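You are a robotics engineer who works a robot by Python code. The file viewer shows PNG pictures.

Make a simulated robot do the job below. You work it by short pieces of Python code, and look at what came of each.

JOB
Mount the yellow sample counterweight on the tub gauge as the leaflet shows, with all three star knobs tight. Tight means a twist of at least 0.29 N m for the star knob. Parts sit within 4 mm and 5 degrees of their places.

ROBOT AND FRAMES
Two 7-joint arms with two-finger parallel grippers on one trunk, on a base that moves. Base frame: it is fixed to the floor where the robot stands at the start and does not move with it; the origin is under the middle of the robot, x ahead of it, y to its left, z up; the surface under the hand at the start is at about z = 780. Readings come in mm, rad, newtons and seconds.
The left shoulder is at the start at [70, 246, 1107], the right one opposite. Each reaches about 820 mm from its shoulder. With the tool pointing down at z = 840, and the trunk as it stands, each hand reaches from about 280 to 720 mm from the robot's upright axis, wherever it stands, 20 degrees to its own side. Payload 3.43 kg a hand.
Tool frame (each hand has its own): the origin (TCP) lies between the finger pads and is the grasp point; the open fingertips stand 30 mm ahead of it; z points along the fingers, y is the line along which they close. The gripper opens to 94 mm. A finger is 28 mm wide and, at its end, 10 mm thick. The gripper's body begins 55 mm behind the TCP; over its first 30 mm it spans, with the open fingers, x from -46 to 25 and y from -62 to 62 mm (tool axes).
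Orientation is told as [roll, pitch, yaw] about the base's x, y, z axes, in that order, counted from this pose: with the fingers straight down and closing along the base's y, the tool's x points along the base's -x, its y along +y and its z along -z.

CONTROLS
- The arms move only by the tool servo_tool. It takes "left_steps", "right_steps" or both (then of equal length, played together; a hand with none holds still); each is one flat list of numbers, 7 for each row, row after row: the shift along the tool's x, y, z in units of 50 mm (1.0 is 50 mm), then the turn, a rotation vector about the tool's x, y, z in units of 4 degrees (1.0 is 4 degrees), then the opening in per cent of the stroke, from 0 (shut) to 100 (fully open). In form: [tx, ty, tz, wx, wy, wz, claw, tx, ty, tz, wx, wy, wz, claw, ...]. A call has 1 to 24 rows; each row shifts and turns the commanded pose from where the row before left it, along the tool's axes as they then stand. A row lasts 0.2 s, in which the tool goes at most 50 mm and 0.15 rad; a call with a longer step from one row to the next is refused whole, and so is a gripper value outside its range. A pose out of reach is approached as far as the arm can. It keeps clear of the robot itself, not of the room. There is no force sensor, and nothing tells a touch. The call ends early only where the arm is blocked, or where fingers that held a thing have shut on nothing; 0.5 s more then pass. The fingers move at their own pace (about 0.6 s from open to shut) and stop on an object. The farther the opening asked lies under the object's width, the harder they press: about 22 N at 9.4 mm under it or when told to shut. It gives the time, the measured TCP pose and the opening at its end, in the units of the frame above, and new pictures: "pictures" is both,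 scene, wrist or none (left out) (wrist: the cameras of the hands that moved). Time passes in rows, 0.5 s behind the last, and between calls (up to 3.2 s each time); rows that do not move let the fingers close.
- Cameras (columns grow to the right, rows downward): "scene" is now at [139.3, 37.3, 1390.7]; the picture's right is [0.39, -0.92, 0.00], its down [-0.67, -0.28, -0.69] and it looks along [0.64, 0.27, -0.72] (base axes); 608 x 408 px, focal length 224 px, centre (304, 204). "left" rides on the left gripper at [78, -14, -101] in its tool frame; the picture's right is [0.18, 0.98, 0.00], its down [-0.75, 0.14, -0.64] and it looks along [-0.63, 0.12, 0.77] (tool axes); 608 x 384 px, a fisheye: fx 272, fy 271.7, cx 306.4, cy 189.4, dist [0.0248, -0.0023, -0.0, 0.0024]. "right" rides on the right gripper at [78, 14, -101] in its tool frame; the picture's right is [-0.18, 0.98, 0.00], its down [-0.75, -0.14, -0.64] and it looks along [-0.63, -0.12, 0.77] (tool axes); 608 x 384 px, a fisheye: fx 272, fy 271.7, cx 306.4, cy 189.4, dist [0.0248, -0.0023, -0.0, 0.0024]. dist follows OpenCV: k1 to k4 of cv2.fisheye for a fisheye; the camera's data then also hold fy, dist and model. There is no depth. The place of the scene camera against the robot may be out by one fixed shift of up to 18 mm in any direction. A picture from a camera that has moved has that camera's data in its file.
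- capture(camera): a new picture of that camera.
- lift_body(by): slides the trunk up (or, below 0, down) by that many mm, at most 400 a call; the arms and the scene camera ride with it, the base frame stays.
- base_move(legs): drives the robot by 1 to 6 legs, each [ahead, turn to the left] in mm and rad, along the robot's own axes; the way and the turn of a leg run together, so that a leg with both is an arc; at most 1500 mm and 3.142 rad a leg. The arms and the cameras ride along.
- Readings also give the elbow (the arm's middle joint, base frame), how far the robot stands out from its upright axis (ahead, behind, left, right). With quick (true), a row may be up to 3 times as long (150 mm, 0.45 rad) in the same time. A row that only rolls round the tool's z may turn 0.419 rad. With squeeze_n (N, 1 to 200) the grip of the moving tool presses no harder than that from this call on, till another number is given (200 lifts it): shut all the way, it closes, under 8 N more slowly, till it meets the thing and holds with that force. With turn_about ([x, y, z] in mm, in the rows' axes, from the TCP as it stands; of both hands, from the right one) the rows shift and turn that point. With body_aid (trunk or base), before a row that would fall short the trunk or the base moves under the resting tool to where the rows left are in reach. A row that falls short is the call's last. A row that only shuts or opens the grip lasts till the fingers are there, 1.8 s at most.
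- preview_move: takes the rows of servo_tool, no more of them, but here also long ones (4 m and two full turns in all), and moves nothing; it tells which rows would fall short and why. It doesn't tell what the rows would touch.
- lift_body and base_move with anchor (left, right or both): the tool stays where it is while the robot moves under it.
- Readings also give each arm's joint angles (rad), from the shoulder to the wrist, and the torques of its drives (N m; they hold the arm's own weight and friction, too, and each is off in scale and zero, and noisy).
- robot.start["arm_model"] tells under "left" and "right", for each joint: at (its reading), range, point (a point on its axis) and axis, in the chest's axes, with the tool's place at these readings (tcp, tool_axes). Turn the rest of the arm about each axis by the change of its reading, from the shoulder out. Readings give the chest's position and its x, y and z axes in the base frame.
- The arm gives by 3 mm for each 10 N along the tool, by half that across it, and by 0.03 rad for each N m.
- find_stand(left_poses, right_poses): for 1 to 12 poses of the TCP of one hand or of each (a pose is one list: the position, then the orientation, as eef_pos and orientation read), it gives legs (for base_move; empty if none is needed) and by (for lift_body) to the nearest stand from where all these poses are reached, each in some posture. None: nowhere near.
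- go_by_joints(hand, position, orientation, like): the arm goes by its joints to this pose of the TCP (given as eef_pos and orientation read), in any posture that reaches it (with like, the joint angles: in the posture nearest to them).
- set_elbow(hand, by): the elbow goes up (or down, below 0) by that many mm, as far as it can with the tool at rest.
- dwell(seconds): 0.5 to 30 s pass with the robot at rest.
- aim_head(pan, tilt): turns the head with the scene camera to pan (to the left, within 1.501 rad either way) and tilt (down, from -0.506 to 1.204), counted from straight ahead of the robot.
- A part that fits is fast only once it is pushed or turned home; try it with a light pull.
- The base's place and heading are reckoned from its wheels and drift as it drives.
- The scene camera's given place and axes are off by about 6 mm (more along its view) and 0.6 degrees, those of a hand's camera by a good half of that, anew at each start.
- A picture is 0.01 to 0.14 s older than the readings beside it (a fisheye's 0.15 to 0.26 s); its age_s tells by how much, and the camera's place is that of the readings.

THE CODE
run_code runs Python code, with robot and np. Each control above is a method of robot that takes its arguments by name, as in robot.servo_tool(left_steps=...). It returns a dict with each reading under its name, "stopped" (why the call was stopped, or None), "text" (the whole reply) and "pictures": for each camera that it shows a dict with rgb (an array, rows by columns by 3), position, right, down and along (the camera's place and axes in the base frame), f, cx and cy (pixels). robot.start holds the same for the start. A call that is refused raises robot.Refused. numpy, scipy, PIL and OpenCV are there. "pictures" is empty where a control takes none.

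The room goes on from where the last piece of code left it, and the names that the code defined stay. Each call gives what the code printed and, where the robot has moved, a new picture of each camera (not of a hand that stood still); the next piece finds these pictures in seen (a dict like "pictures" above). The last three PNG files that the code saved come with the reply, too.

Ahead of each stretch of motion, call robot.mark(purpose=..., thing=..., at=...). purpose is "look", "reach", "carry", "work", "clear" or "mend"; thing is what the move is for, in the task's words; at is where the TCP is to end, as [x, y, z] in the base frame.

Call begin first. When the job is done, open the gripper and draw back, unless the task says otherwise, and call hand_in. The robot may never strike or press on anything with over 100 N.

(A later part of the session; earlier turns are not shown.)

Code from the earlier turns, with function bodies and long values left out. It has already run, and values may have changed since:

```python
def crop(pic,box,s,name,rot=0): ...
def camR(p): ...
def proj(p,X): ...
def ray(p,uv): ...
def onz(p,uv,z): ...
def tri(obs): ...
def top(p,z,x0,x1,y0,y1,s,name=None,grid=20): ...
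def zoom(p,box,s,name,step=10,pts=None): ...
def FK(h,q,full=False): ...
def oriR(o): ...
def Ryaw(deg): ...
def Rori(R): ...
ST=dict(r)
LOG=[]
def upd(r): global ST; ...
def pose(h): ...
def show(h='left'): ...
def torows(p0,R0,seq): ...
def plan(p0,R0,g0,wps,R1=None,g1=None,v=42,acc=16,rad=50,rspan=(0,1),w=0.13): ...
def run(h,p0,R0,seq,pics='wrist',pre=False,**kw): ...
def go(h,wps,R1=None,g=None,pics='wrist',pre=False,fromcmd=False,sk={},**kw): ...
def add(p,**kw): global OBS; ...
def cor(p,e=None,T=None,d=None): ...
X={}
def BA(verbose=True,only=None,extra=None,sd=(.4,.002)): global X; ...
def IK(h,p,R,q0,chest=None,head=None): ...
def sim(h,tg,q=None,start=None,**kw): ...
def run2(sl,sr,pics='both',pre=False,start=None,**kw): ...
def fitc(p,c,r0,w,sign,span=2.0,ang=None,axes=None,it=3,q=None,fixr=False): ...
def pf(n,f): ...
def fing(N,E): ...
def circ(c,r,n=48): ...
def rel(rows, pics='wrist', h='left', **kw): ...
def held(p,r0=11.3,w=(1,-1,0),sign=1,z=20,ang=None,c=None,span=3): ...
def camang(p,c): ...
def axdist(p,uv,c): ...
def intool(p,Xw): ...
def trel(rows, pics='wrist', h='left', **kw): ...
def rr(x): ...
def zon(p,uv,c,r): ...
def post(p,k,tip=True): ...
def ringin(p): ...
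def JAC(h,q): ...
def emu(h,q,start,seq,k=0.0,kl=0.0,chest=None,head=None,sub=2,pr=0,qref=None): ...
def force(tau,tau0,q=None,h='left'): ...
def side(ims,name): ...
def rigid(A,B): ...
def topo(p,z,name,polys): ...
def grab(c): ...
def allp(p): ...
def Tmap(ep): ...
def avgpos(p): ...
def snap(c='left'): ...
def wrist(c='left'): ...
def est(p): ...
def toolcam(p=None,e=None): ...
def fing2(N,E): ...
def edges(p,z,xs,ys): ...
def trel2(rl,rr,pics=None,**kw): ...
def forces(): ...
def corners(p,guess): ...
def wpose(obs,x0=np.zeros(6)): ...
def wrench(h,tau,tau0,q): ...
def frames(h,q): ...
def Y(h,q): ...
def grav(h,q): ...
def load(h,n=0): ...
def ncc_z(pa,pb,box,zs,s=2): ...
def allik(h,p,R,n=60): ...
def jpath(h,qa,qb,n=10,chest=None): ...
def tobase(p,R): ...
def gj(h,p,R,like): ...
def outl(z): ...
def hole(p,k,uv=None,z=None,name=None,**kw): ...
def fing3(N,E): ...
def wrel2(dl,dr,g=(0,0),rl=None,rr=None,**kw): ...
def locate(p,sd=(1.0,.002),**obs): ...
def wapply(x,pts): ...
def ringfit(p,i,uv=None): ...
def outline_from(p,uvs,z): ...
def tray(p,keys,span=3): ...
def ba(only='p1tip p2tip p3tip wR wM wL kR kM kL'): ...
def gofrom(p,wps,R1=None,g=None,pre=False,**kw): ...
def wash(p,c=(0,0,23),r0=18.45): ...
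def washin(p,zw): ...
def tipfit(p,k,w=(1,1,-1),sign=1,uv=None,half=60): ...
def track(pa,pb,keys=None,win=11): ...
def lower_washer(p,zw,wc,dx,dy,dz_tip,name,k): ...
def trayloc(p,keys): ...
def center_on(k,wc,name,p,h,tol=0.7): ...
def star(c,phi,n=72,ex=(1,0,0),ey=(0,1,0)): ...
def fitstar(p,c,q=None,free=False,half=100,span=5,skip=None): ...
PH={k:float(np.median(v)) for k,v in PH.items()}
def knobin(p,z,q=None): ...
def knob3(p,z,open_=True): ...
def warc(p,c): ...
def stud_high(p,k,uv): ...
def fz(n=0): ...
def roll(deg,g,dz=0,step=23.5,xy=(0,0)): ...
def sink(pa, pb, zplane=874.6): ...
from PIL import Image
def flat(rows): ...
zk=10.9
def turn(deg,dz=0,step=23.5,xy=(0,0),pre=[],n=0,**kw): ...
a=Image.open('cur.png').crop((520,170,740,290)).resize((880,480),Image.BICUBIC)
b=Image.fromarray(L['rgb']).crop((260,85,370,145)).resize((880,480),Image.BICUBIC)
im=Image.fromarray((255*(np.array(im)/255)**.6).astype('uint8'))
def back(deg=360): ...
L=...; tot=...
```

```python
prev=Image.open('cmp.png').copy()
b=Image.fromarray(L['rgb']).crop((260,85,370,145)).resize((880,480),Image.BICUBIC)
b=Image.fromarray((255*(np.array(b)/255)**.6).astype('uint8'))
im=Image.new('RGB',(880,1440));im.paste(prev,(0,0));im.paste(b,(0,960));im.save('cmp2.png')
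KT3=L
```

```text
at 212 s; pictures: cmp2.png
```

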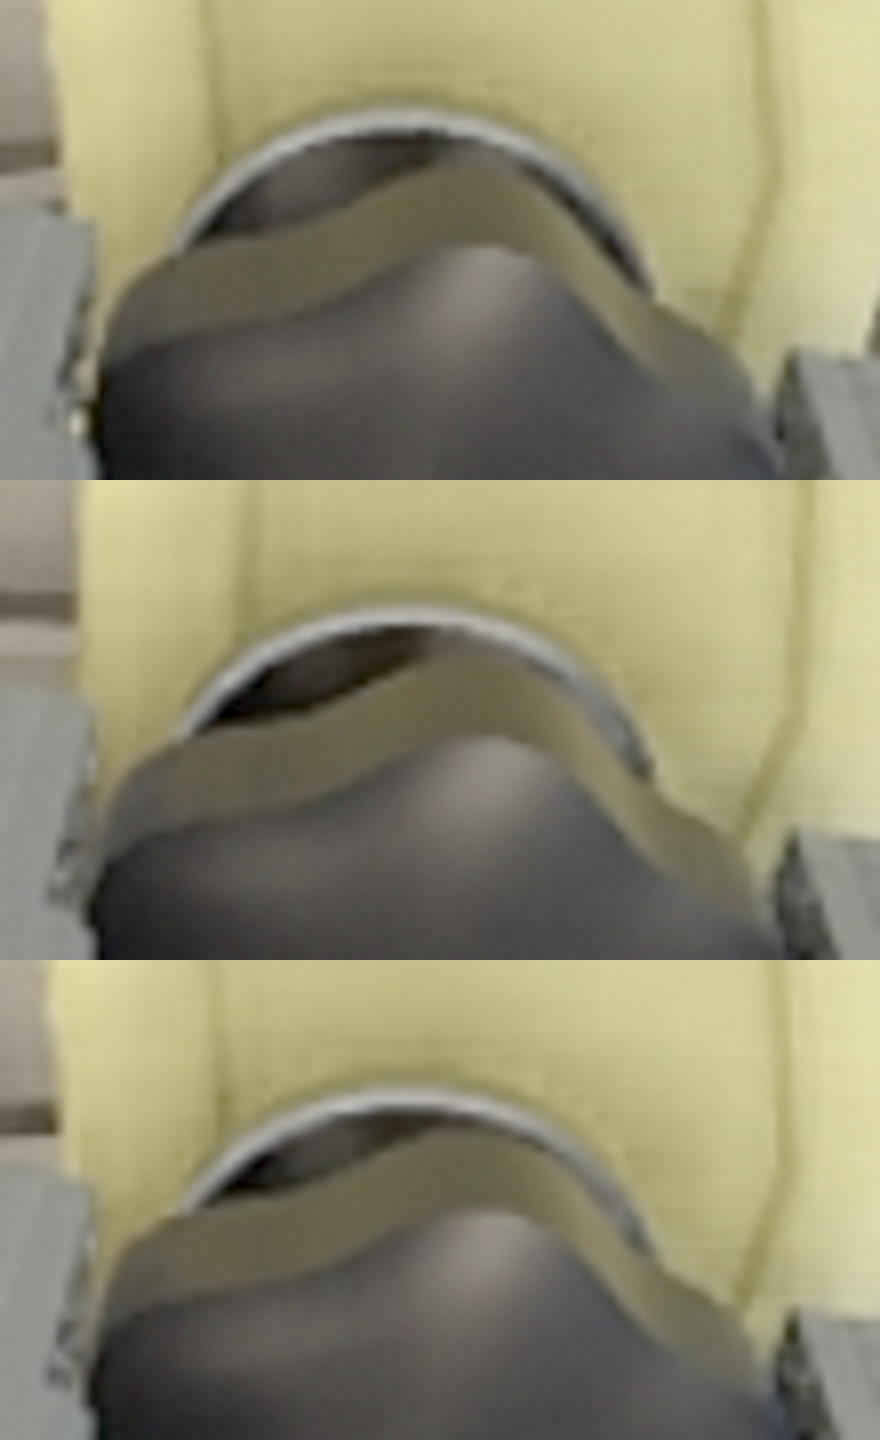

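```python
F0=fz(3)
robot.mark(purpose='work',thing='first star knob (light pull to check the thread)',at=[822,289,922])
trel([(0,0,-2.5,0,0,0,0)],pics=None);F1=fz(3);L=snap();print(est(L)[0]);knob3(L,zk,False)
def crop(p):
    b=Image.fromarray(p['rgb']).crop((260,85,370,145)).resize((880,480),Image.BICUBIC)
    return Image.fromarray((255*(np.array(b)/255)**.6).astype('uint8'))
im=Image.new('RGB',(880,960));im.paste(crop(KT3),(0,0));im.paste(crop(L),(0,480));im.save('cmp3.png')
```

```text
tool force [ 0.38 -1.95  4.03] twist -0.04
left t 214.1 [822.6 289.3 919.9] [ -0.17   0.11 119.98] gap 45.4 
  q [ 2.1   1.15  0.78  1.7  -0.96 -1.49 -2.61] tau [15.89 -5.01 10.55 -2.15  0.21 -0.07  0.07] elb [660.8, 567.6, 1210.5] chest [185.5, 314.4, 1157.0]
  tool force [-0.09 -0.46  8.74] twist -0.01
[821.05 284.75 919.46]
  star [ 1.09  0.5  10.9 ] phi 0.2 r 22.20 a 1.57 mad 0.30
  knob by size [3.02 0.02 8.73] phi 0.1 mad 0.17 | at z [1.15 0.38] mad 0.20
at 216 s; pictures: scene, cmp3.png
```

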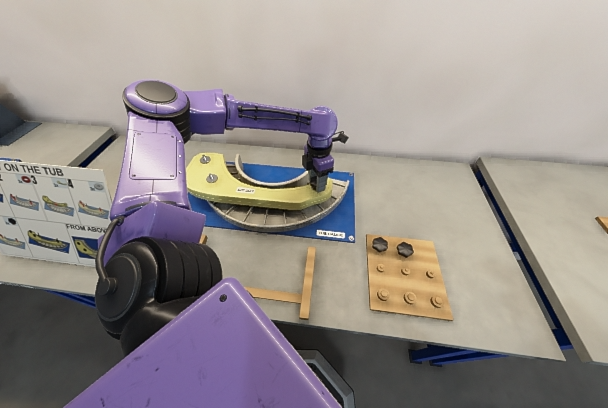

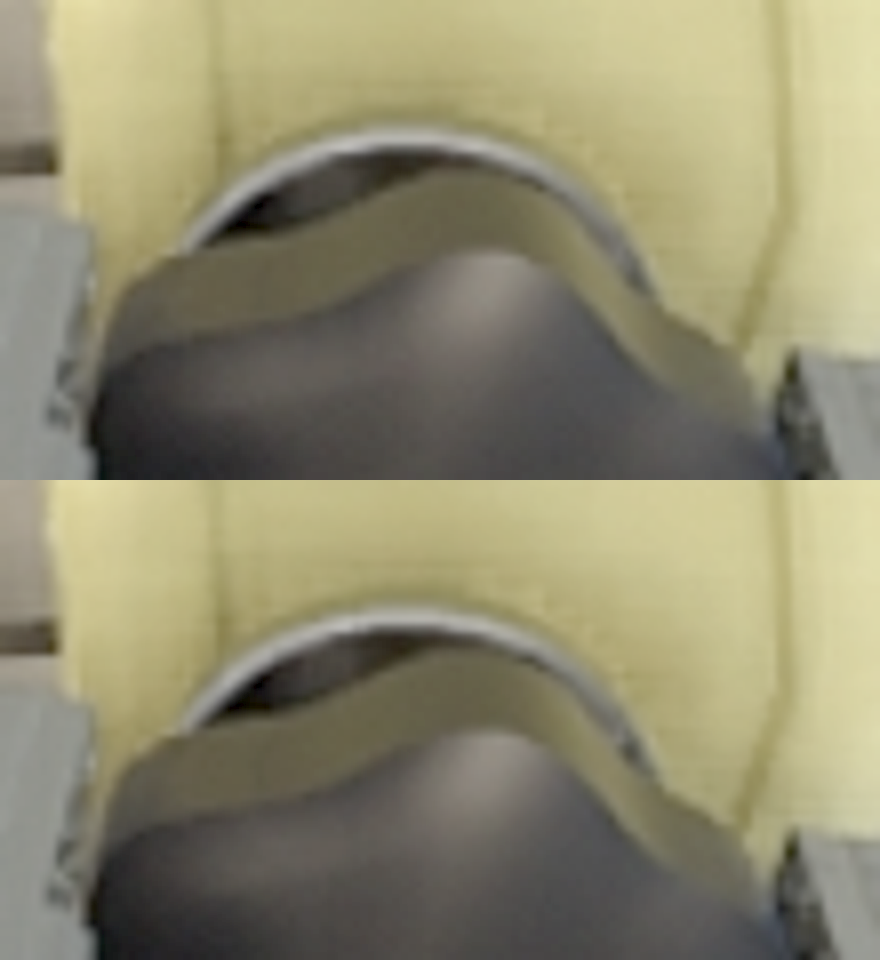

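```python
robot.mark(purpose='work',thing='first star knob (screw down)',at=[822,289,919])
trel([(0,0,2.5,0,0,0,66)]+roll(-360,66),pics=None)
L=snap();print(est(L)[0]);KO4=L
c,ph,c2=knob3(L,zk,True)
```

```text
left t 220.1 [821.6 288.5 921.2] [ -0.4    0.06 119.98] gap 62.3 
  q [ 2.42  0.25 -0.22  1.7   0.14 -0.8   2.73] tau [13.31 -3.09  0.71 -6.55 -0.05  0.13 -0.01] elb [603.9, 383.7, 1347.6] chest [183.6, 314.7, 1157.6]
[820.55 284.4  921.01]
  star [ 2.91  0.13 10.9 ] phi 0.8 r 22.20 a 1.57 mad 0.22
  knob by size [ 2.16  0.02 11.85] phi 0.7 mad 0.21 | at z [ 2.95 -0.1 ] mad 0.21
at 220 s; pictures: scene, left
```

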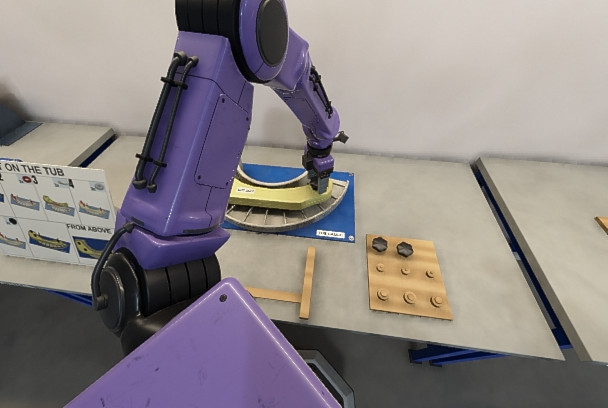

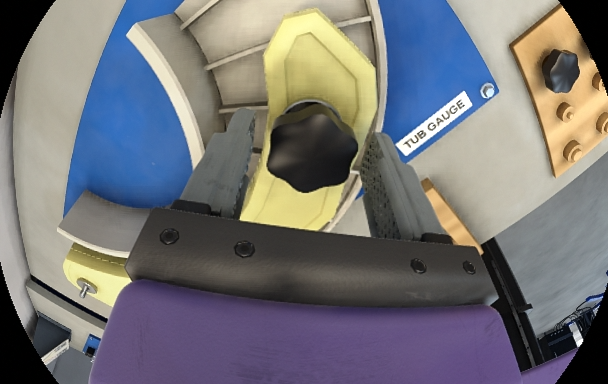

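```python
zk=12.2;tot=0
for i in range(8):
    F,ph,L=turn(45,0.6 if i in(2,5) else 0,pre=[(1.3,0,0,0,0,0.7,60),(0,0,0,0,0,0,0)] if i==0 else []);tot+=45
    if F[3]<-0.16 or ph<-2 or ST['left_finger_gap']>46 or ST['stopped']: break
print('turned',tot)
```

```text
left t 222.0 [823.4 288.8 919.9] [-0.11 -0.4  73.8 ] gap 45.4 
  q [ 2.44  0.39 -0.12  1.69 -0.12 -0.84  2.13] tau [13.6  -4.1   3.06 -6.13  0.28  0.26 -0.04] elb [617.5, 418.1, 1342.7] chest [183.4, 315.0, 1157.6]
  tool force [-2.71  0.5  -0.57] twist -0.05
  star [ 0.56  0.74 12.2 ] phi -0.4 r 22.20 a 1.57 mad 0.17
  knob by size [ 1.26  0.58 11.51] phi 0.5 mad 0.22 | at z [0.77 0.74] mad 0.24
  tcp [822.7  284.73 920.  ]
left t 222.9 [823.8 288.4 919.8] [ 0.   -0.23 28.99] gap 45.4 
  q [ 2.45  0.56  0.01  1.69 -0.39 -0.92  1.55] tau [12.99 -4.97  4.09 -3.88  0.39  0.04  0.  ] elb [632.8, 458.0, 1329.5] chest [184.0, 315.1, 1158.1]
  tool force [-3.01  0.16 -0.96] twist -0.01
  star [ 0.34  0.48 12.2 ] phi -1.0 r 22.20 a 1.57 mad 0.11
  knob by size [ 0.82  0.4  11.67] phi -1.2 mad 0.14 | at z [0.44 0.52] mad 0.16
  tcp [822.66 283.79 920.  ]
left t 223.9 [822.5 287.6 920.3] [  0.11  -0.29 -15.81] gap 45.4 
  q [ 2.44  0.74  0.15  1.69 -0.61 -1.05  0.96] tau [11.79 -5.32  5.66 -3.99  0.25 -0.14 -0.04] elb [648.8, 498.8, 1305.7] chest [184.0, 314.6, 1158.3]
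  tool force [-1.98  0.73 -0.52] twist -0.05
  star [-0.9   0.74 12.2 ] phi -1.1 r 22.20 a 1.57 mad 0.80
  knob by size [ 0.77  0.4  11.66] phi -1.1 mad 0.16 | at z [0.4  0.44] mad 0.19
  tcp [822.74 282.82 920.05]
left t 224.7 [822.1 287.1 920.2] [  0.23  -0.17 -61.02] gap 45.4 
  q [ 2.4   0.88  0.29  1.69 -0.75 -1.17  0.3 ] tau [12.24 -5.72  5.82 -2.86  0.1  -0.24 -0.07] elb [651.9, 523.3, 1276.8] chest [184.4, 315.3, 1158.2]
  tool force [-1.7   1.05 -0.3 ] twist -0.08
  star [ 0.41  0.45 12.2 ] phi -1.3 r 22.20 a 1.57 mad 0.18
  knob by size [ 0.91  0.27 11.63] phi -1.5 mad 0.14 | at z [0.5  0.38] mad 0.17
  tcp [821.95 282.57 919.94]
left t 225.6 [823.1 287.2 920. ] [   0.29    0.06 -106.11] gap 45.4 
  q [ 2.31  0.99  0.45  1.69 -0.85 -1.29 -0.39] tau [12.03 -5.11  6.19 -3.05 -0.31 -0.52 -0.08] elb [659.2, 543.7, 1250.8] chest [183.5, 314.0, 1158.6]
  tool force [-2.87  0.72 -0.  ] twist -0.10
  star [ 0.24  0.38 12.2 ] phi -1.7 r 22.20 a 1.57 mad 0.20
  knob by size [ 0.79  0.29 11.61] phi -1.6 mad 0.13 | at z [0.35 0.37] mad 0.16
  tcp [821.53 282.56 920.  ]
left t 226.7 [822.7 287.6 919.9] [   0.23    0.34 -151.03] gap 45.4 
  q [ 2.24  1.06  0.57  1.7  -0.91 -1.37 -1.13] tau [11.69 -4.3   7.46 -2.81 -0.36 -0.3  -0.06] elb [659.5, 554.5, 1236.4] chest [183.5, 314.1, 1158.1]
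  tool force [-1.82  0.95 -0.38] twist -0.07
  star [ 0.26  0.3  12.2 ] phi -1.7 r 22.20 a 1.57 mad 0.12
  knob by size [ 0.8   0.38 11.5 ] phi -1.5 mad 0.12 | at z [0.26 0.42] mad 0.12
  tcp [821.5  283.24 919.1 ]
left t 227.5 [822.  286.9 919.4] [ -0.06   0.23 164.27] gap 45.4 
  q [ 2.16  1.11  0.69  1.69 -0.94 -1.44 -1.87] tau [11.97 -5.37  8.13 -2.   -0.21  0.03 -0.01] elb [661.0, 563.0, 1218.8] chest [184.1, 314.7, 1158.6]
  tool force [-1.17 -0.03 -0.5 ] twist -0.04
  star [ 0.23  0.51 12.2 ] phi -1.5 r 22.20 a 1.57 mad 0.12
  knob by size [2.87 0.03 9.19] phi -1.6 mad 0.20 | at z [0.32 0.45] mad 0.30
  tcp [821.14 282.98 919.05]
left t 228.4 [822.3 287.2 919.3] [ -0.11  -0.06 118.89] gap 45.4 
  q [ 2.09  1.15  0.79  1.69 -0.96 -1.48 -2.63] tau [11.36 -5.38  8.48 -1.75  0.02  0.02 -0.05] elb [662.2, 563.7, 1206.4] chest [184.1, 314.6, 1158.7]
  tool force [-0.42 -0.29 -0.36] twist -0.07
  star [ 0.28  0.5  12.2 ] phi -1.4 r 22.20 a 1.57 mad 0.12
  knob by size [ 1.4   0.24 10.92] phi -1.4 mad 0.17 | at z [0.33 0.43] mad 0.16
  tcp [821.31 284.24 919.09]
turned 360
at 228 s; pictures: scene, left
```

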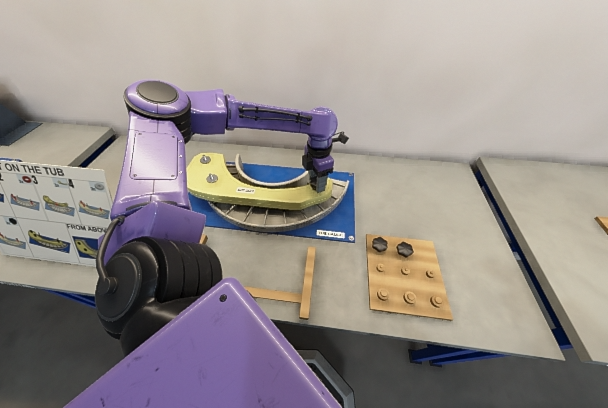

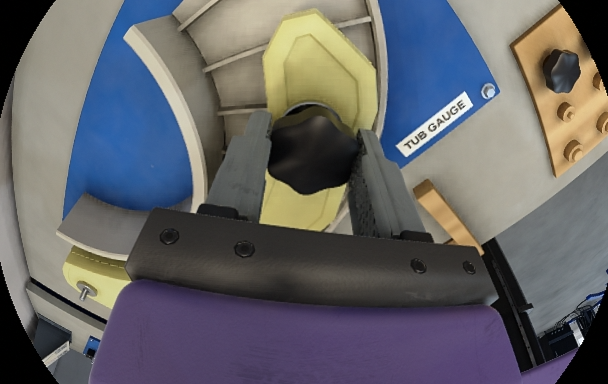

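```python
KT4=L
im=Image.new('RGB',(880,960));im.paste(crop(KT3),(0,0));im.paste(crop(L),(0,480));im.save('cmp3.png')
def wk(p,z,op=False,zw=None):
    c,ph,_=knob3(p,z,op);q=toolcam(p)
    zw=z+28.5
    f=fitc(p,[c[0],c[1],zw],18.7,(-1,-1,2),-1,span=3,ang=np.arange(-60,50,3),q=q,fixr=True)
    print('knob',c,'washer (if 28.5 below top)',f['c'],'mad',round(f['mad'],2),'dx',round(f['c'][0]-c[0],2),'-> extra gap ~',round((f['c'][0]-c[0])*141/59,2))
    return f
for p,z in ((KT3,10.8),(KO4,11.7),(KT4,11.6)): wk(p,z,p is KO4)
print({k:np.round(v,1) for k,v in X.items() if 'tr' in k.lower() or k.startswith('k')})
```

```text
star [ 1.07  0.51 10.8 ] phi 0.2 r 22.20 a 1.57 mad 0.27
  knob by size [2.94 0.02 8.72] phi 0.1 mad 0.15 | at z [1.14 0.38] mad 0.22
knob [ 1.14  0.38 10.8 ] washer (if 28.5 below top) [ 1.83 -0.   39.3 ] mad 0.01 dx 0.69 -> extra gap ~ 1.64
  star [ 2.17  0.25 11.7 ] phi 0.9 r 22.20 a 1.57 mad 0.33
  knob by size [ 1.23  0.14 12.84] phi 0.8 mad 0.13 | at z [ 2.23 -0.04] mad 0.19
knob [ 2.23 -0.04 11.7 ] washer (if 28.5 below top) [ 2.42 -0.23 40.2 ] mad 0.09 dx 0.18 -> extra gap ~ 0.44
  star [ 0.77  0.41 11.6 ] phi -1.3 r 22.20 a 1.57 mad 0.19
  knob by size [ 1.37  0.24 10.95] phi -1.4 mad 0.18 | at z [0.82 0.34] mad 0.17
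knob [ 0.82  0.34 11.6 ] washer (if 28.5 below top) [ 1.04  0.18 40.1 ] mad 0.09 dx 0.23 -> extra gap ~ 0.54
{'trayNR': array([474.5, -84.2, 787. ]), 'trayNL': array([484.4, 122.6, 787. ]), 'trayFR': array([703.4, -95.5, 786.9]), 'trayFL': array([712. , 112.2, 787.1]), 'kL': array([665.3,  81.4, 814.8]), 'kM': array([654.7,   8.2, 814.8]), 'kR': array([664.9, -59.5, 814.8])}
at 228 s; pictures: cmp3.png
```

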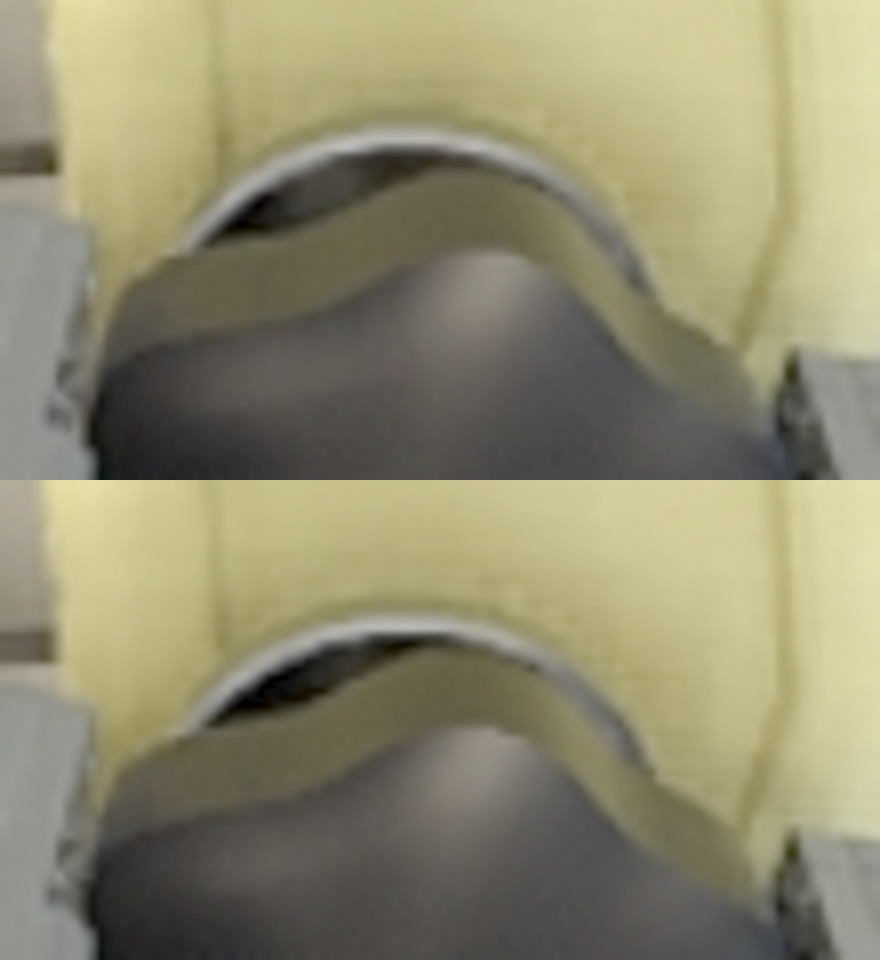

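```python
robot.mark(purpose='work',thing='first star knob (screw down and tighten)',at=[822,288,918])
trel(back(360),pics=None)
L=snap();print(est(L)[0]);KO5=L;zk=11.7
c,ph,c2=knob3(L,zk,True)
assert np.hypot(*c[:2])<3 and abs(ph)<5
tot=0
for i in range(8):
    F,ph2,L=turn(45,0.6 if i in(2,5) else 0,pre=[(c[0]*.6,c[1]*.6,0,0,0,ph,60),(0,0,0,0,0,0,0)] if i==0 else []);tot+=45
    if F[3]<-0.16 or ph2<-2.5 or ST['left_finger_gap']>45.8 or ST['stopped']: break
print('turned',tot)
```

```text
left t 232.5 [821.7 287.9 919. ] [  0.    -0.17 119.4 ] gap 62.7 
  q [ 2.41  0.25 -0.22  1.69  0.15 -0.81  2.72] tau [13.39 -3.98 -0.23 -5.53  0.03  0.12 -0.02] elb [605.9, 382.6, 1350.5] chest [184.0, 313.9, 1159.2]
[821.15 283.01 919.03]
  star [ 0.21  0.46 11.7 ] phi -5.9 r 22.20 a 1.57 mad 0.19
  knob by size [-0.18  0.51 12.21] phi -5.9 mad 0.12 | at z [0.25 0.45] mad 0.16
Traceback (most recent call last):
  File "code107", line 5, in <module>
    assert np.hypot(*c[:2])<3 and abs(ph)<5
           ^^^^^^^^^^^^^^^^^^^^^^^^^^^^^^^^
AssertionError
at 232 s; pictures: scene, left
```

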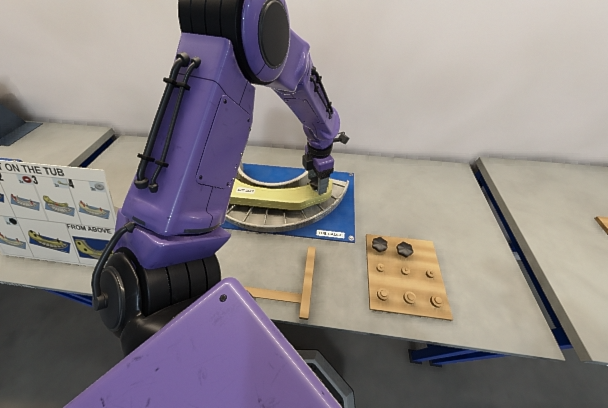

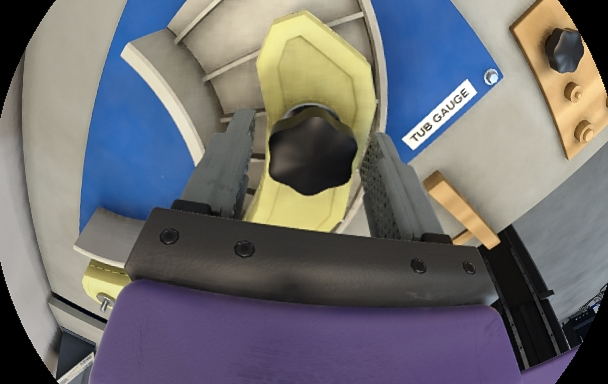

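```python
L=snap();print(L.get('age_s'),KO5.get('age_s'))
c,ph,c2=knob3(L,zk,True)
upd(robot.dwell(seconds=0.5));show()
L2=snap();c,ph,c2=knob3(L2,zk,True)
side([Image.fromarray(L['rgb']),Image.fromarray(L2['rgb'])],'cur.png')
```

```text
0.197 0.197
  star [ 0.2   0.47 11.7 ] phi -5.9 r 22.20 a 1.57 mad 0.21
  knob by size [-0.18  0.52 12.22] phi -5.9 mad 0.12 | at z [0.26 0.45] mad 0.17
left t 233.0 [821.7 288.3 919. ] [ -0.17  -0.23 119.  ] gap 62.7 
  q [ 2.41  0.25 -0.22  1.69  0.15 -0.81  2.71] tau [13.91 -2.72  0.59 -5.77 -0.09 -0.04 -0.12] elb [605.9, 382.6, 1350.5] chest [184.1, 314.3, 1159.2]
  star [ 0.43  0.52 11.7 ] phi -1.5 r 22.20 a 1.57 mad 0.23
  knob by size [ 0.42  0.43 11.77] phi -1.4 mad 0.14 | at z [0.48 0.42] mad 0.14
at 233 s; pictures: scene, cur.png
```

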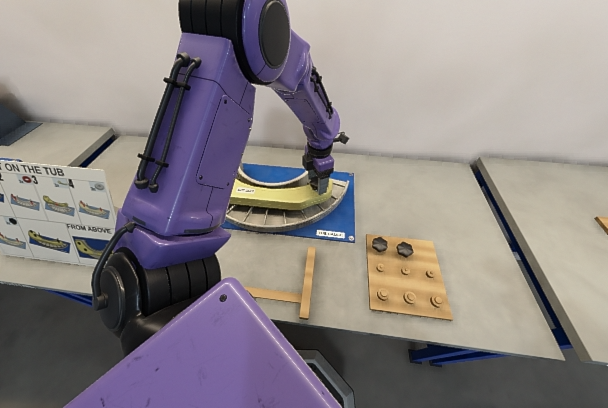

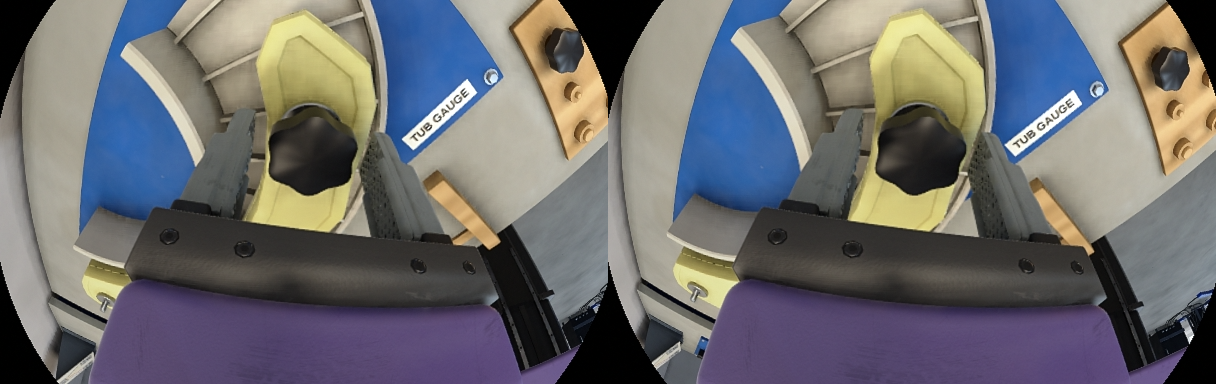

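```python
tot=0
for i in range(8):
    F,ph2,L=turn(45,0.6 if i in(2,5) else 0,pre=[(0,0,0,0,0,-1,60),(0,0,0,0,0,0,0)] if i==0 else []);tot+=45
    if F[3]<-0.16 or ph2<-2.5 or ST['left_finger_gap']>45.8 or ST['stopped']: break
print('turned',tot)
```

```text
left t 235.2 [821.8 288.3 918.7] [-0.34 -0.52 75.29] gap 45.6 
  q [ 2.44  0.39 -0.12  1.69 -0.13 -0.83  2.16] tau [14.75 -4.96  1.8  -6.63 -0.07  0.1   0.01] elb [619.6, 416.9, 1345.8] chest [183.7, 315.4, 1158.7]
  tool force [0.14 0.82 2.37] twist -0.01
  star [ 0.15  0.74 11.7 ] phi -0.6 r 22.20 a 1.57 mad 0.22
  knob by size [-0.28  0.52 12.31] phi -0.5 mad 0.23 | at z [0.33 0.64] mad 0.31
  tcp [821.66 283.31 918.67]
left t 236.2 [823.6 286.5 919.3] [ 0.23 -0.4  30.37] gap 45.0 
  q [ 2.45  0.56  0.01  1.69 -0.39 -0.92  1.58] tau [14.17 -5.29  4.32 -6.69 -0.09  0.18 -0.15] elb [631.6, 459.4, 1328.6] chest [184.0, 315.5, 1158.7]
  tool force [0.52 1.71 1.8 ] twist -0.15
  star [ 1.24  0.55 11.7 ] phi -6.8 r 22.20 a 1.57 mad 0.31
  knob by size [ 0.25  0.36 12.88] phi -7.9 mad 0.12 | at z [1.26 0.21] mad 0.21
  tcp [822.63 283.05 919.27]
turned 90
at 236 s; pictures: scene, left
```

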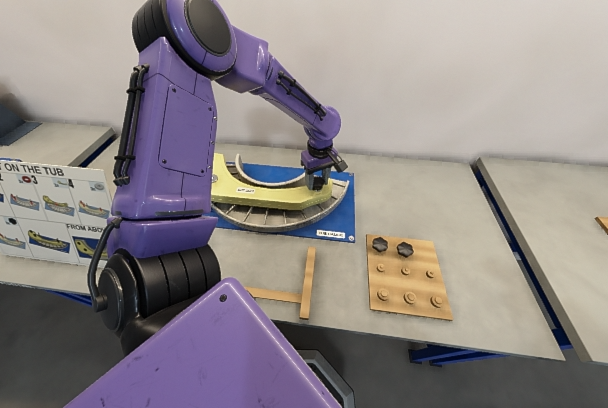

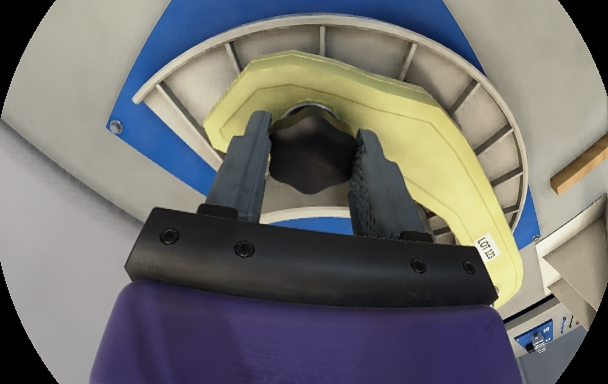

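```python
F=fz(3);print([l['left_joint torques'][6] for l in LOG[-4:]],[l['left_finger_gap'] for l in LOG[-4:]])
L=snap();c,ph,c2=knob3(L,zk,False);print(ph);show()
zoom(L,(250,80,380,210),6,'cur.png')
```

```text
tool force [-0.17  1.18  2.3 ] twist -0.05
[-0.15, 0.02, 0.01, -0.02] [45.0, 44.9, 44.9, 44.9]
  star [ 1.56  0.58 11.7 ] phi -7.5 r 22.20 a 1.57 mad 0.27
  knob by size [ 0.5   0.36 12.98] phi -9.0 mad 0.13 | at z [1.59 0.16] mad 0.19
-8.941106419108655
left t 237.7 [823.6 286.5 919.3] [ 0.23 -0.4  30.37] gap 44.9 
  q [ 2.45  0.56  0.01  1.69 -0.39 -0.92  1.58] tau [14.15 -5.71  4.68 -6.12  0.17 -0.09 -0.02] elb [631.6, 459.4, 1328.6] chest [184.0, 315.6, 1158.7]
at 238 s; pictures: scene, cur.png
```

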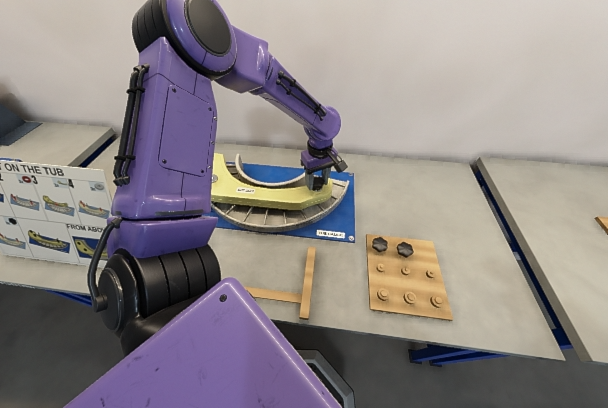

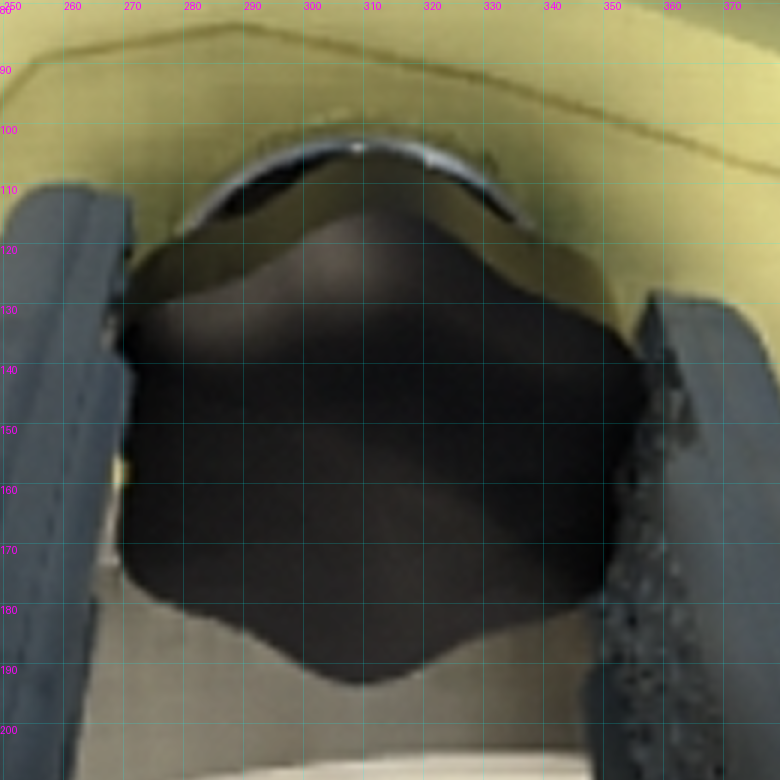

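```python
zk=12.8
def kang(p,ph): return (np.degrees(ST['left_orientation'][2])-ph)
def tight(deg,step=23.5,pre=[],**kw):
    global KA0
    trel(pre+roll(deg,0,step=step),pics=None,**kw);t0=ST['left_joint torques'][6];F=fz(0);p0=snap();upd(robot.dwell(seconds=0.5));t1=ST['left_joint torques'][6]
    p=snap();c,ph,c2=knob3(p,zk,False);a=kang(p,ph);d=(KA0-a+10)%60-10;KA0=a
    print('  >>> hand %.0f knob turned %.1f (mod 60) phi %.1f tau7 %.2f then %.2f gap %.1f'%(deg,d,ph,t0,t1,ST['left_finger_gap']));return d,p
KA0=kang(L,ph)
robot.mark(purpose='work',thing='first star knob (tighten)',at=[822,288,919])
d,L=tight(23.5,pre=[(0,0,0,0,0,0,0)],squeeze_n=200)
```

```text
left t 238.7 [823.  287.8 920.7] [ 0.23 -0.06  7.05] gap 43.9 
  q [ 2.44  0.65  0.08  1.69 -0.51 -0.99  1.28] tau [13.49 -5.76  5.05 -6.05 -0.3  -0.15 -0.25] elb [638.1, 478.6, 1313.3] chest [183.7, 315.4, 1159.1]
  tool force [ 1.   -0.2   1.93] twist -0.26
  star [-0.07  0.34 12.8 ] phi -15.0 r 22.20 a 1.57 mad 0.28
  knob by size [-0.23  0.32 13.03] phi -15.5 mad 0.16 | at z [-0.03  0.26] mad 0.17
  >>> hand 24 knob turned 16.8 (mod 60) phi -15.5 tau7 -0.25 then -0.21 gap 43.9
at 239 s; pictures: scene, left
```

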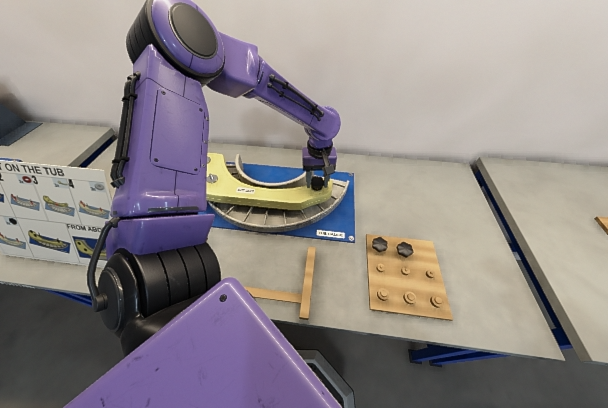

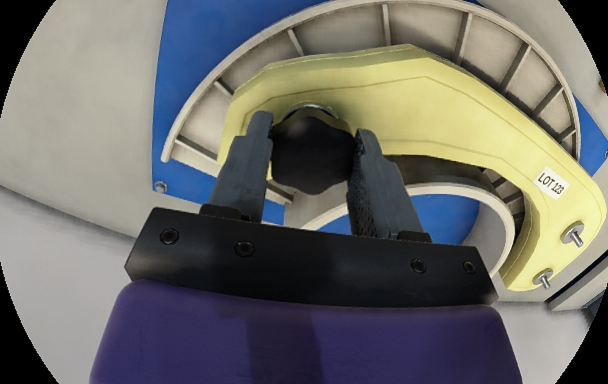

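```python
d,L=tight(23.5)
```

```text
left t 240.6 [822.7 288.8 921. ] [  0.29  -0.06 -16.1 ] gap 44.1 
  q [ 2.44  0.73  0.14  1.69 -0.6  -1.04  0.95] tau [12.79 -5.69  4.98 -3.04  0.08 -0.54 -0.3 ] elb [643.7, 491.9, 1303.7] chest [185.2, 314.3, 1158.5]
  tool force [-3.67 -0.35  1.08] twist -0.31
  star [ 0.08  0.62 12.8 ] phi -12.5 r 22.20 a 1.57 mad 0.57
  knob by size [ 0.65  0.34 13.01] phi -17.1 mad 0.21 | at z [0.8  0.31] mad 0.24
  >>> hand 24 knob turned 21.9 (mod 60) phi -16.9 tau7 -0.30 then -0.18 gap 44.1
at 241 s; pictures: scene, left
```

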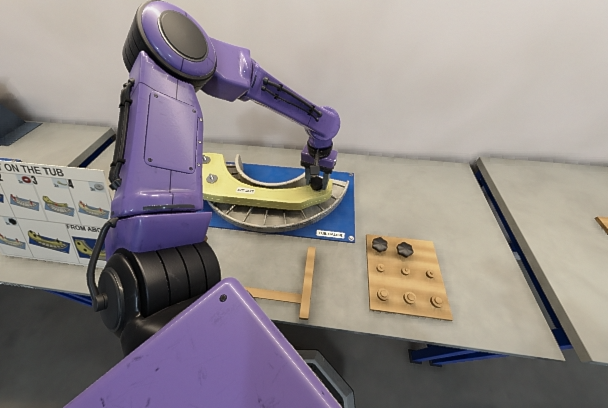

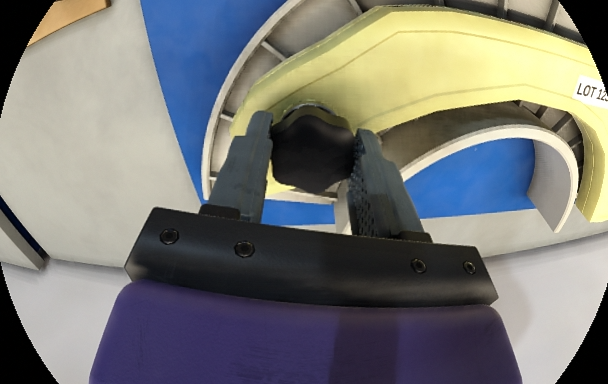

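```python
d,L=tight(23.5)
```

```text
left t 241.8 [821.9 288.5 919.7] [  0.29  -0.11 -40.16] gap 44.8 
  q [ 2.42  0.82  0.23  1.69 -0.69 -1.11  0.61] tau [12.01 -6.71  7.71 -3.66  0.34  0.61 -0.12] elb [648.2, 512.0, 1294.0] chest [184.7, 315.1, 1157.8]
  tool force [ 2.6   3.71 -1.75] twist -0.14
  star [ 0.07  0.53 12.8 ] phi 21.0 r 22.20 a 1.57 mad 0.37
  knob by size [-1.22  0.33 14.33] phi 19.3 mad 0.16 | at z [0.07 0.17] mad 0.35
  >>> hand 24 knob turned 0.2 (mod 60) phi 19.3 tau7 -0.12 then -0.17 gap 44.6
at 242 s; pictures: scene, left
```

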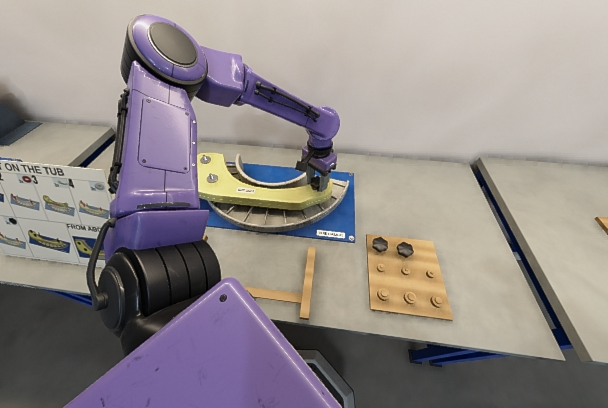

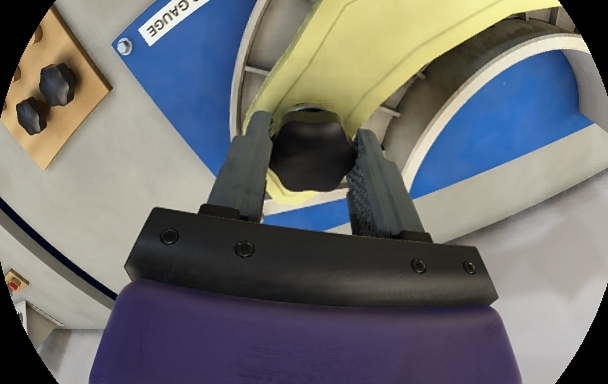

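```python
for dg in (7,3):
    d,L=tight(dg)
    if LOG[-2]['left_joint torques'][6]<-0.42: break
```

```text
left t 242.9 [821.9 288.7 919.6] [  0.29  -0.11 -46.35] gap 44.2 
  q [ 2.42  0.83  0.24  1.7  -0.71 -1.13  0.52] tau [12.46 -6.17  6.81 -2.86 -0.13 -0.25 -0.46] elb [650.0, 514.6, 1293.3] chest [185.0, 315.3, 1157.7]
  tool force [-0.69  1.19  0.25] twist -0.49
  star [-0.21  0.71 12.8 ] phi 15.8 r 22.20 a 1.57 mad 0.40
  knob by size [-1.16  0.36 14.01] phi 13.7 mad 0.17 | at z [-0.14  0.52] mad 0.30
  >>> hand 7 knob turned 2.5 (mod 60) phi 15.5 tau7 -0.46 then -0.35 gap 44.0
at 243 s; pictures: scene, left
```

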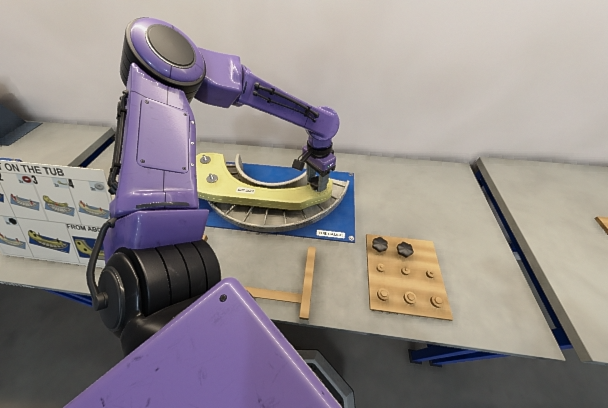

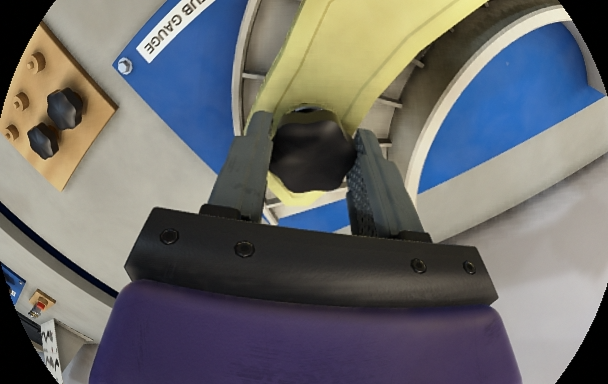

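```python
K1END=(KA0,ST['left_orientation'],L)
robot.mark(purpose='clear',thing='first star knob',at=[822,288,960])
trel([(0,0,0,0,0,0,66)],pics=None);L=snap();c,ph,c2=knob3(L,zk,True);K1ANG=kang(L,ph);print('knob 1 angle',K1ANG,'top',est(L)[0][2]-c2[2]);K1P=L
k='kL';w=X[k];t=est(L)[0]
robot.mark(purpose='reach',thing='second star knob',at=[float(x) for x in w+[0,0,13]])
L1=gofrom(L,[[t[0],t[1],975],[730,165,955],w+[0,0,95],w+[0,0,14]],Ryaw(PH[k]+45),66,rad=32,rspan=(.08,.88),v=47,w=.145)
if L1 is not None:
    L=L1;c,ph,c2=knob3(L,intool(L,w)[2]);print(intool(L,w))
```

```text
left t 244.7 [821.9 287.6 919.5] [  0.23  -0.23 -47.21] gap 62.2 
  q [ 2.41  0.83  0.24  1.69 -0.71 -1.13  0.5 ] tau [11.83 -6.19  6.16 -4.45  0.02  0.02  0.  ] elb [650.4, 514.5, 1289.3] chest [184.8, 315.0, 1157.7]
  star [ 0.09  1.83 12.8 ] phi 15.6 r 22.20 a 1.57 mad 0.36
  knob by size [-0.37  1.22 13.54] phi 12.5 mad 0.14 | at z [0.24 1.11] mad 0.19
knob 1 angle -59.94878116505896 top 906.351668689396
  rows 16 emu [ 2.12 -0.06  0.26  1.58 -0.18 -0.67  2.01] elbow zmin,ymax 1284.0 518.0
left t 248.4 [665.9  86.5 828.9] [-0.06 -0.11 37.47] gap 62.2 
  q [ 2.12 -0.06  0.25  1.59 -0.18 -0.66  2.  ] tau [15.5   2.29  1.39 -4.57 -0.03  0.11 -0.05] elb [580.0, 270.7, 1286.0] chest [184.7, 315.0, 1157.7]
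  err [0.64 5.1  0.12] [ 0.02 -0.13  0.22]
  star [ 0.53 -2.9  13.46] phi -4.9 r 22.20 a 1.57 mad 0.57
  knob by size [ 1.82 -2.88 12.01] phi -5.1 mad 0.80 | at z [ 0.76 -2.67] mad 0.79
[ 0.19 -1.75 13.46]
at 248 s; pictures: scene, left
```

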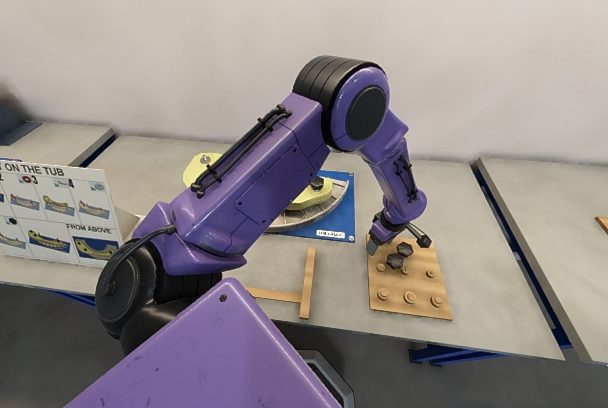

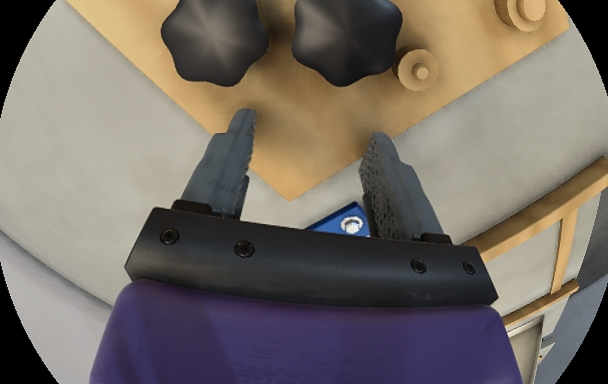

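```python
LA=L;LB=snap();print(LA['age_s'],LB['age_s']);print(LOG[-1]['text'])
side([Image.fromarray(LA['rgb']),Image.fromarray(LB['rgb'])],'cur.png')
S=snap('scene');zoom(S,(340,200,470,330),7,'sc.png')
zoom(LB,(140,0,460,130),4,'z.png',step=20)
```

```text
0.203 0.203
time_s: 248.4
left_eef_pos: [665.9, 86.5, 828.9]
left_orientation: [-0.001, -0.002, 0.654]
left_finger_gap: 62.2
left_joint angles: [2.124, -0.056, 0.25, 1.595, -0.176, -0.66, 2.005]
left_joint torques: [15.5, 2.29, 1.39, -4.57, -0.03, 0.11, -0.05]
left_elbow: [580.0, 270.7, 1286.0]
right_eef_pos: [320.6, -252.5, 1040.0]
right_orientation: [1.189, -0.019, -0.886]
right_finger_gap: 57.3
right_joint angles: [2.07, 1.536, 0.932, 1.691, 0.052, -1.428, 0.38]
right_joint torques: [9.14, -7.0, 9.2, -1.14, 0.94, 0.24, 0.03]
right_elbow: [-80.8, -163.8, 1156.6]
left joints allow a turn about the tool's z of: [5.76, -1.396]
trunk travel left (down, up): [-738.0, 102.0]
robot x, y, heading: [186.8, 310.4, -0.706]
stands out: [575.0, 272.0, 309.0, 593.0]
chest position: [184.7, 315.0, 1157.7]
chest axes: [[0.761, -0.6488, -0.0001], [0.6488, 0.761, 0.0001], [0.0, -0.0002, 1.0]]
head pan, tilt: [0.798, 0.899]
at 248 s; pictures: cur.png, sc.png, z.png
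```

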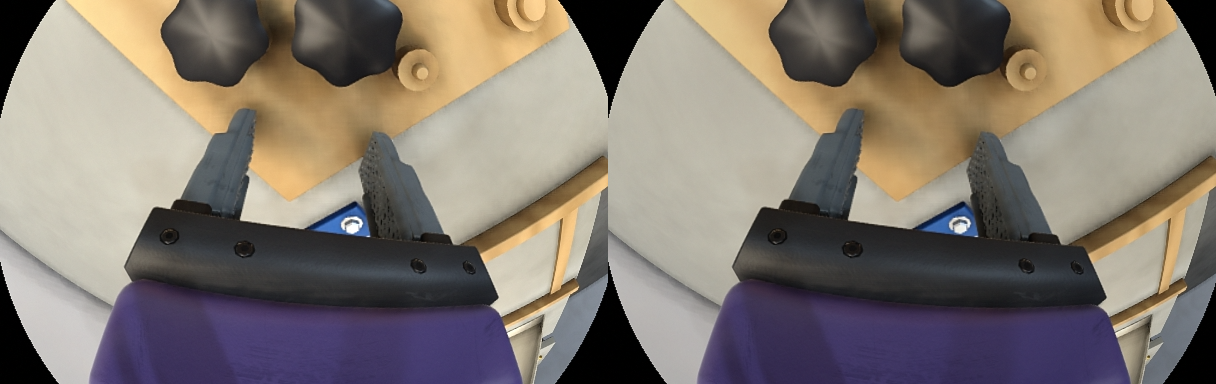

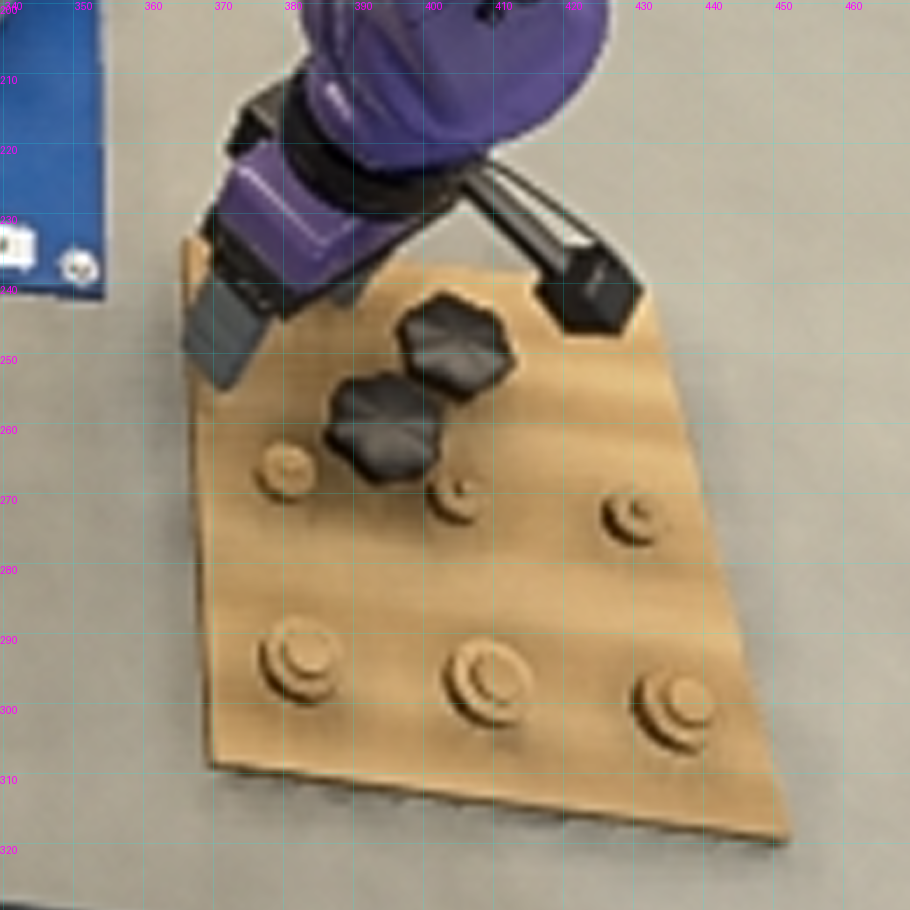

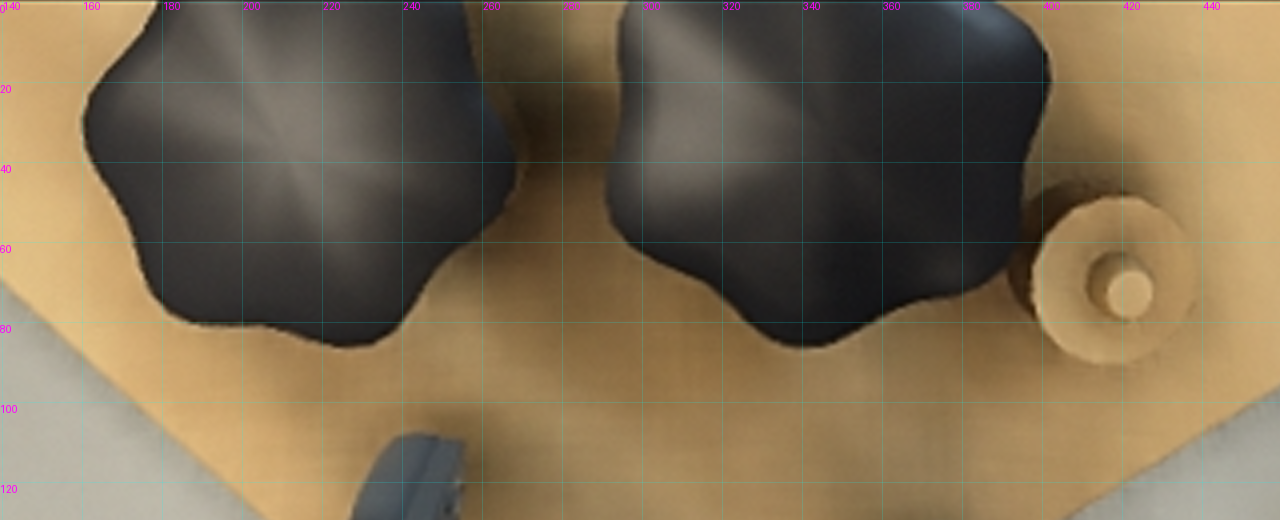

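```python
q=cor(LB)
for uv in ((214,33),(346,32)):
    print(onz(q,uv,814.8))
print(onz(q,(422,72),806),{k:v.round(1) for k,v in X.items() if k.startswith('w')})
```

```text
[651.82  10.18 814.8 ]
[613.12  46.66 814.8 ]
[595.31  85.18 806.  ] {'wR': array([589.4, -56.2, 806.7]), 'wM': array([592.9,  13.9, 806.7]), 'wL': array([596.2,  84. , 806.7]), 'wc1': array([472.1, 304.2, 838.4])}
at 248 s; pictures: none, as the robot has not moved
```

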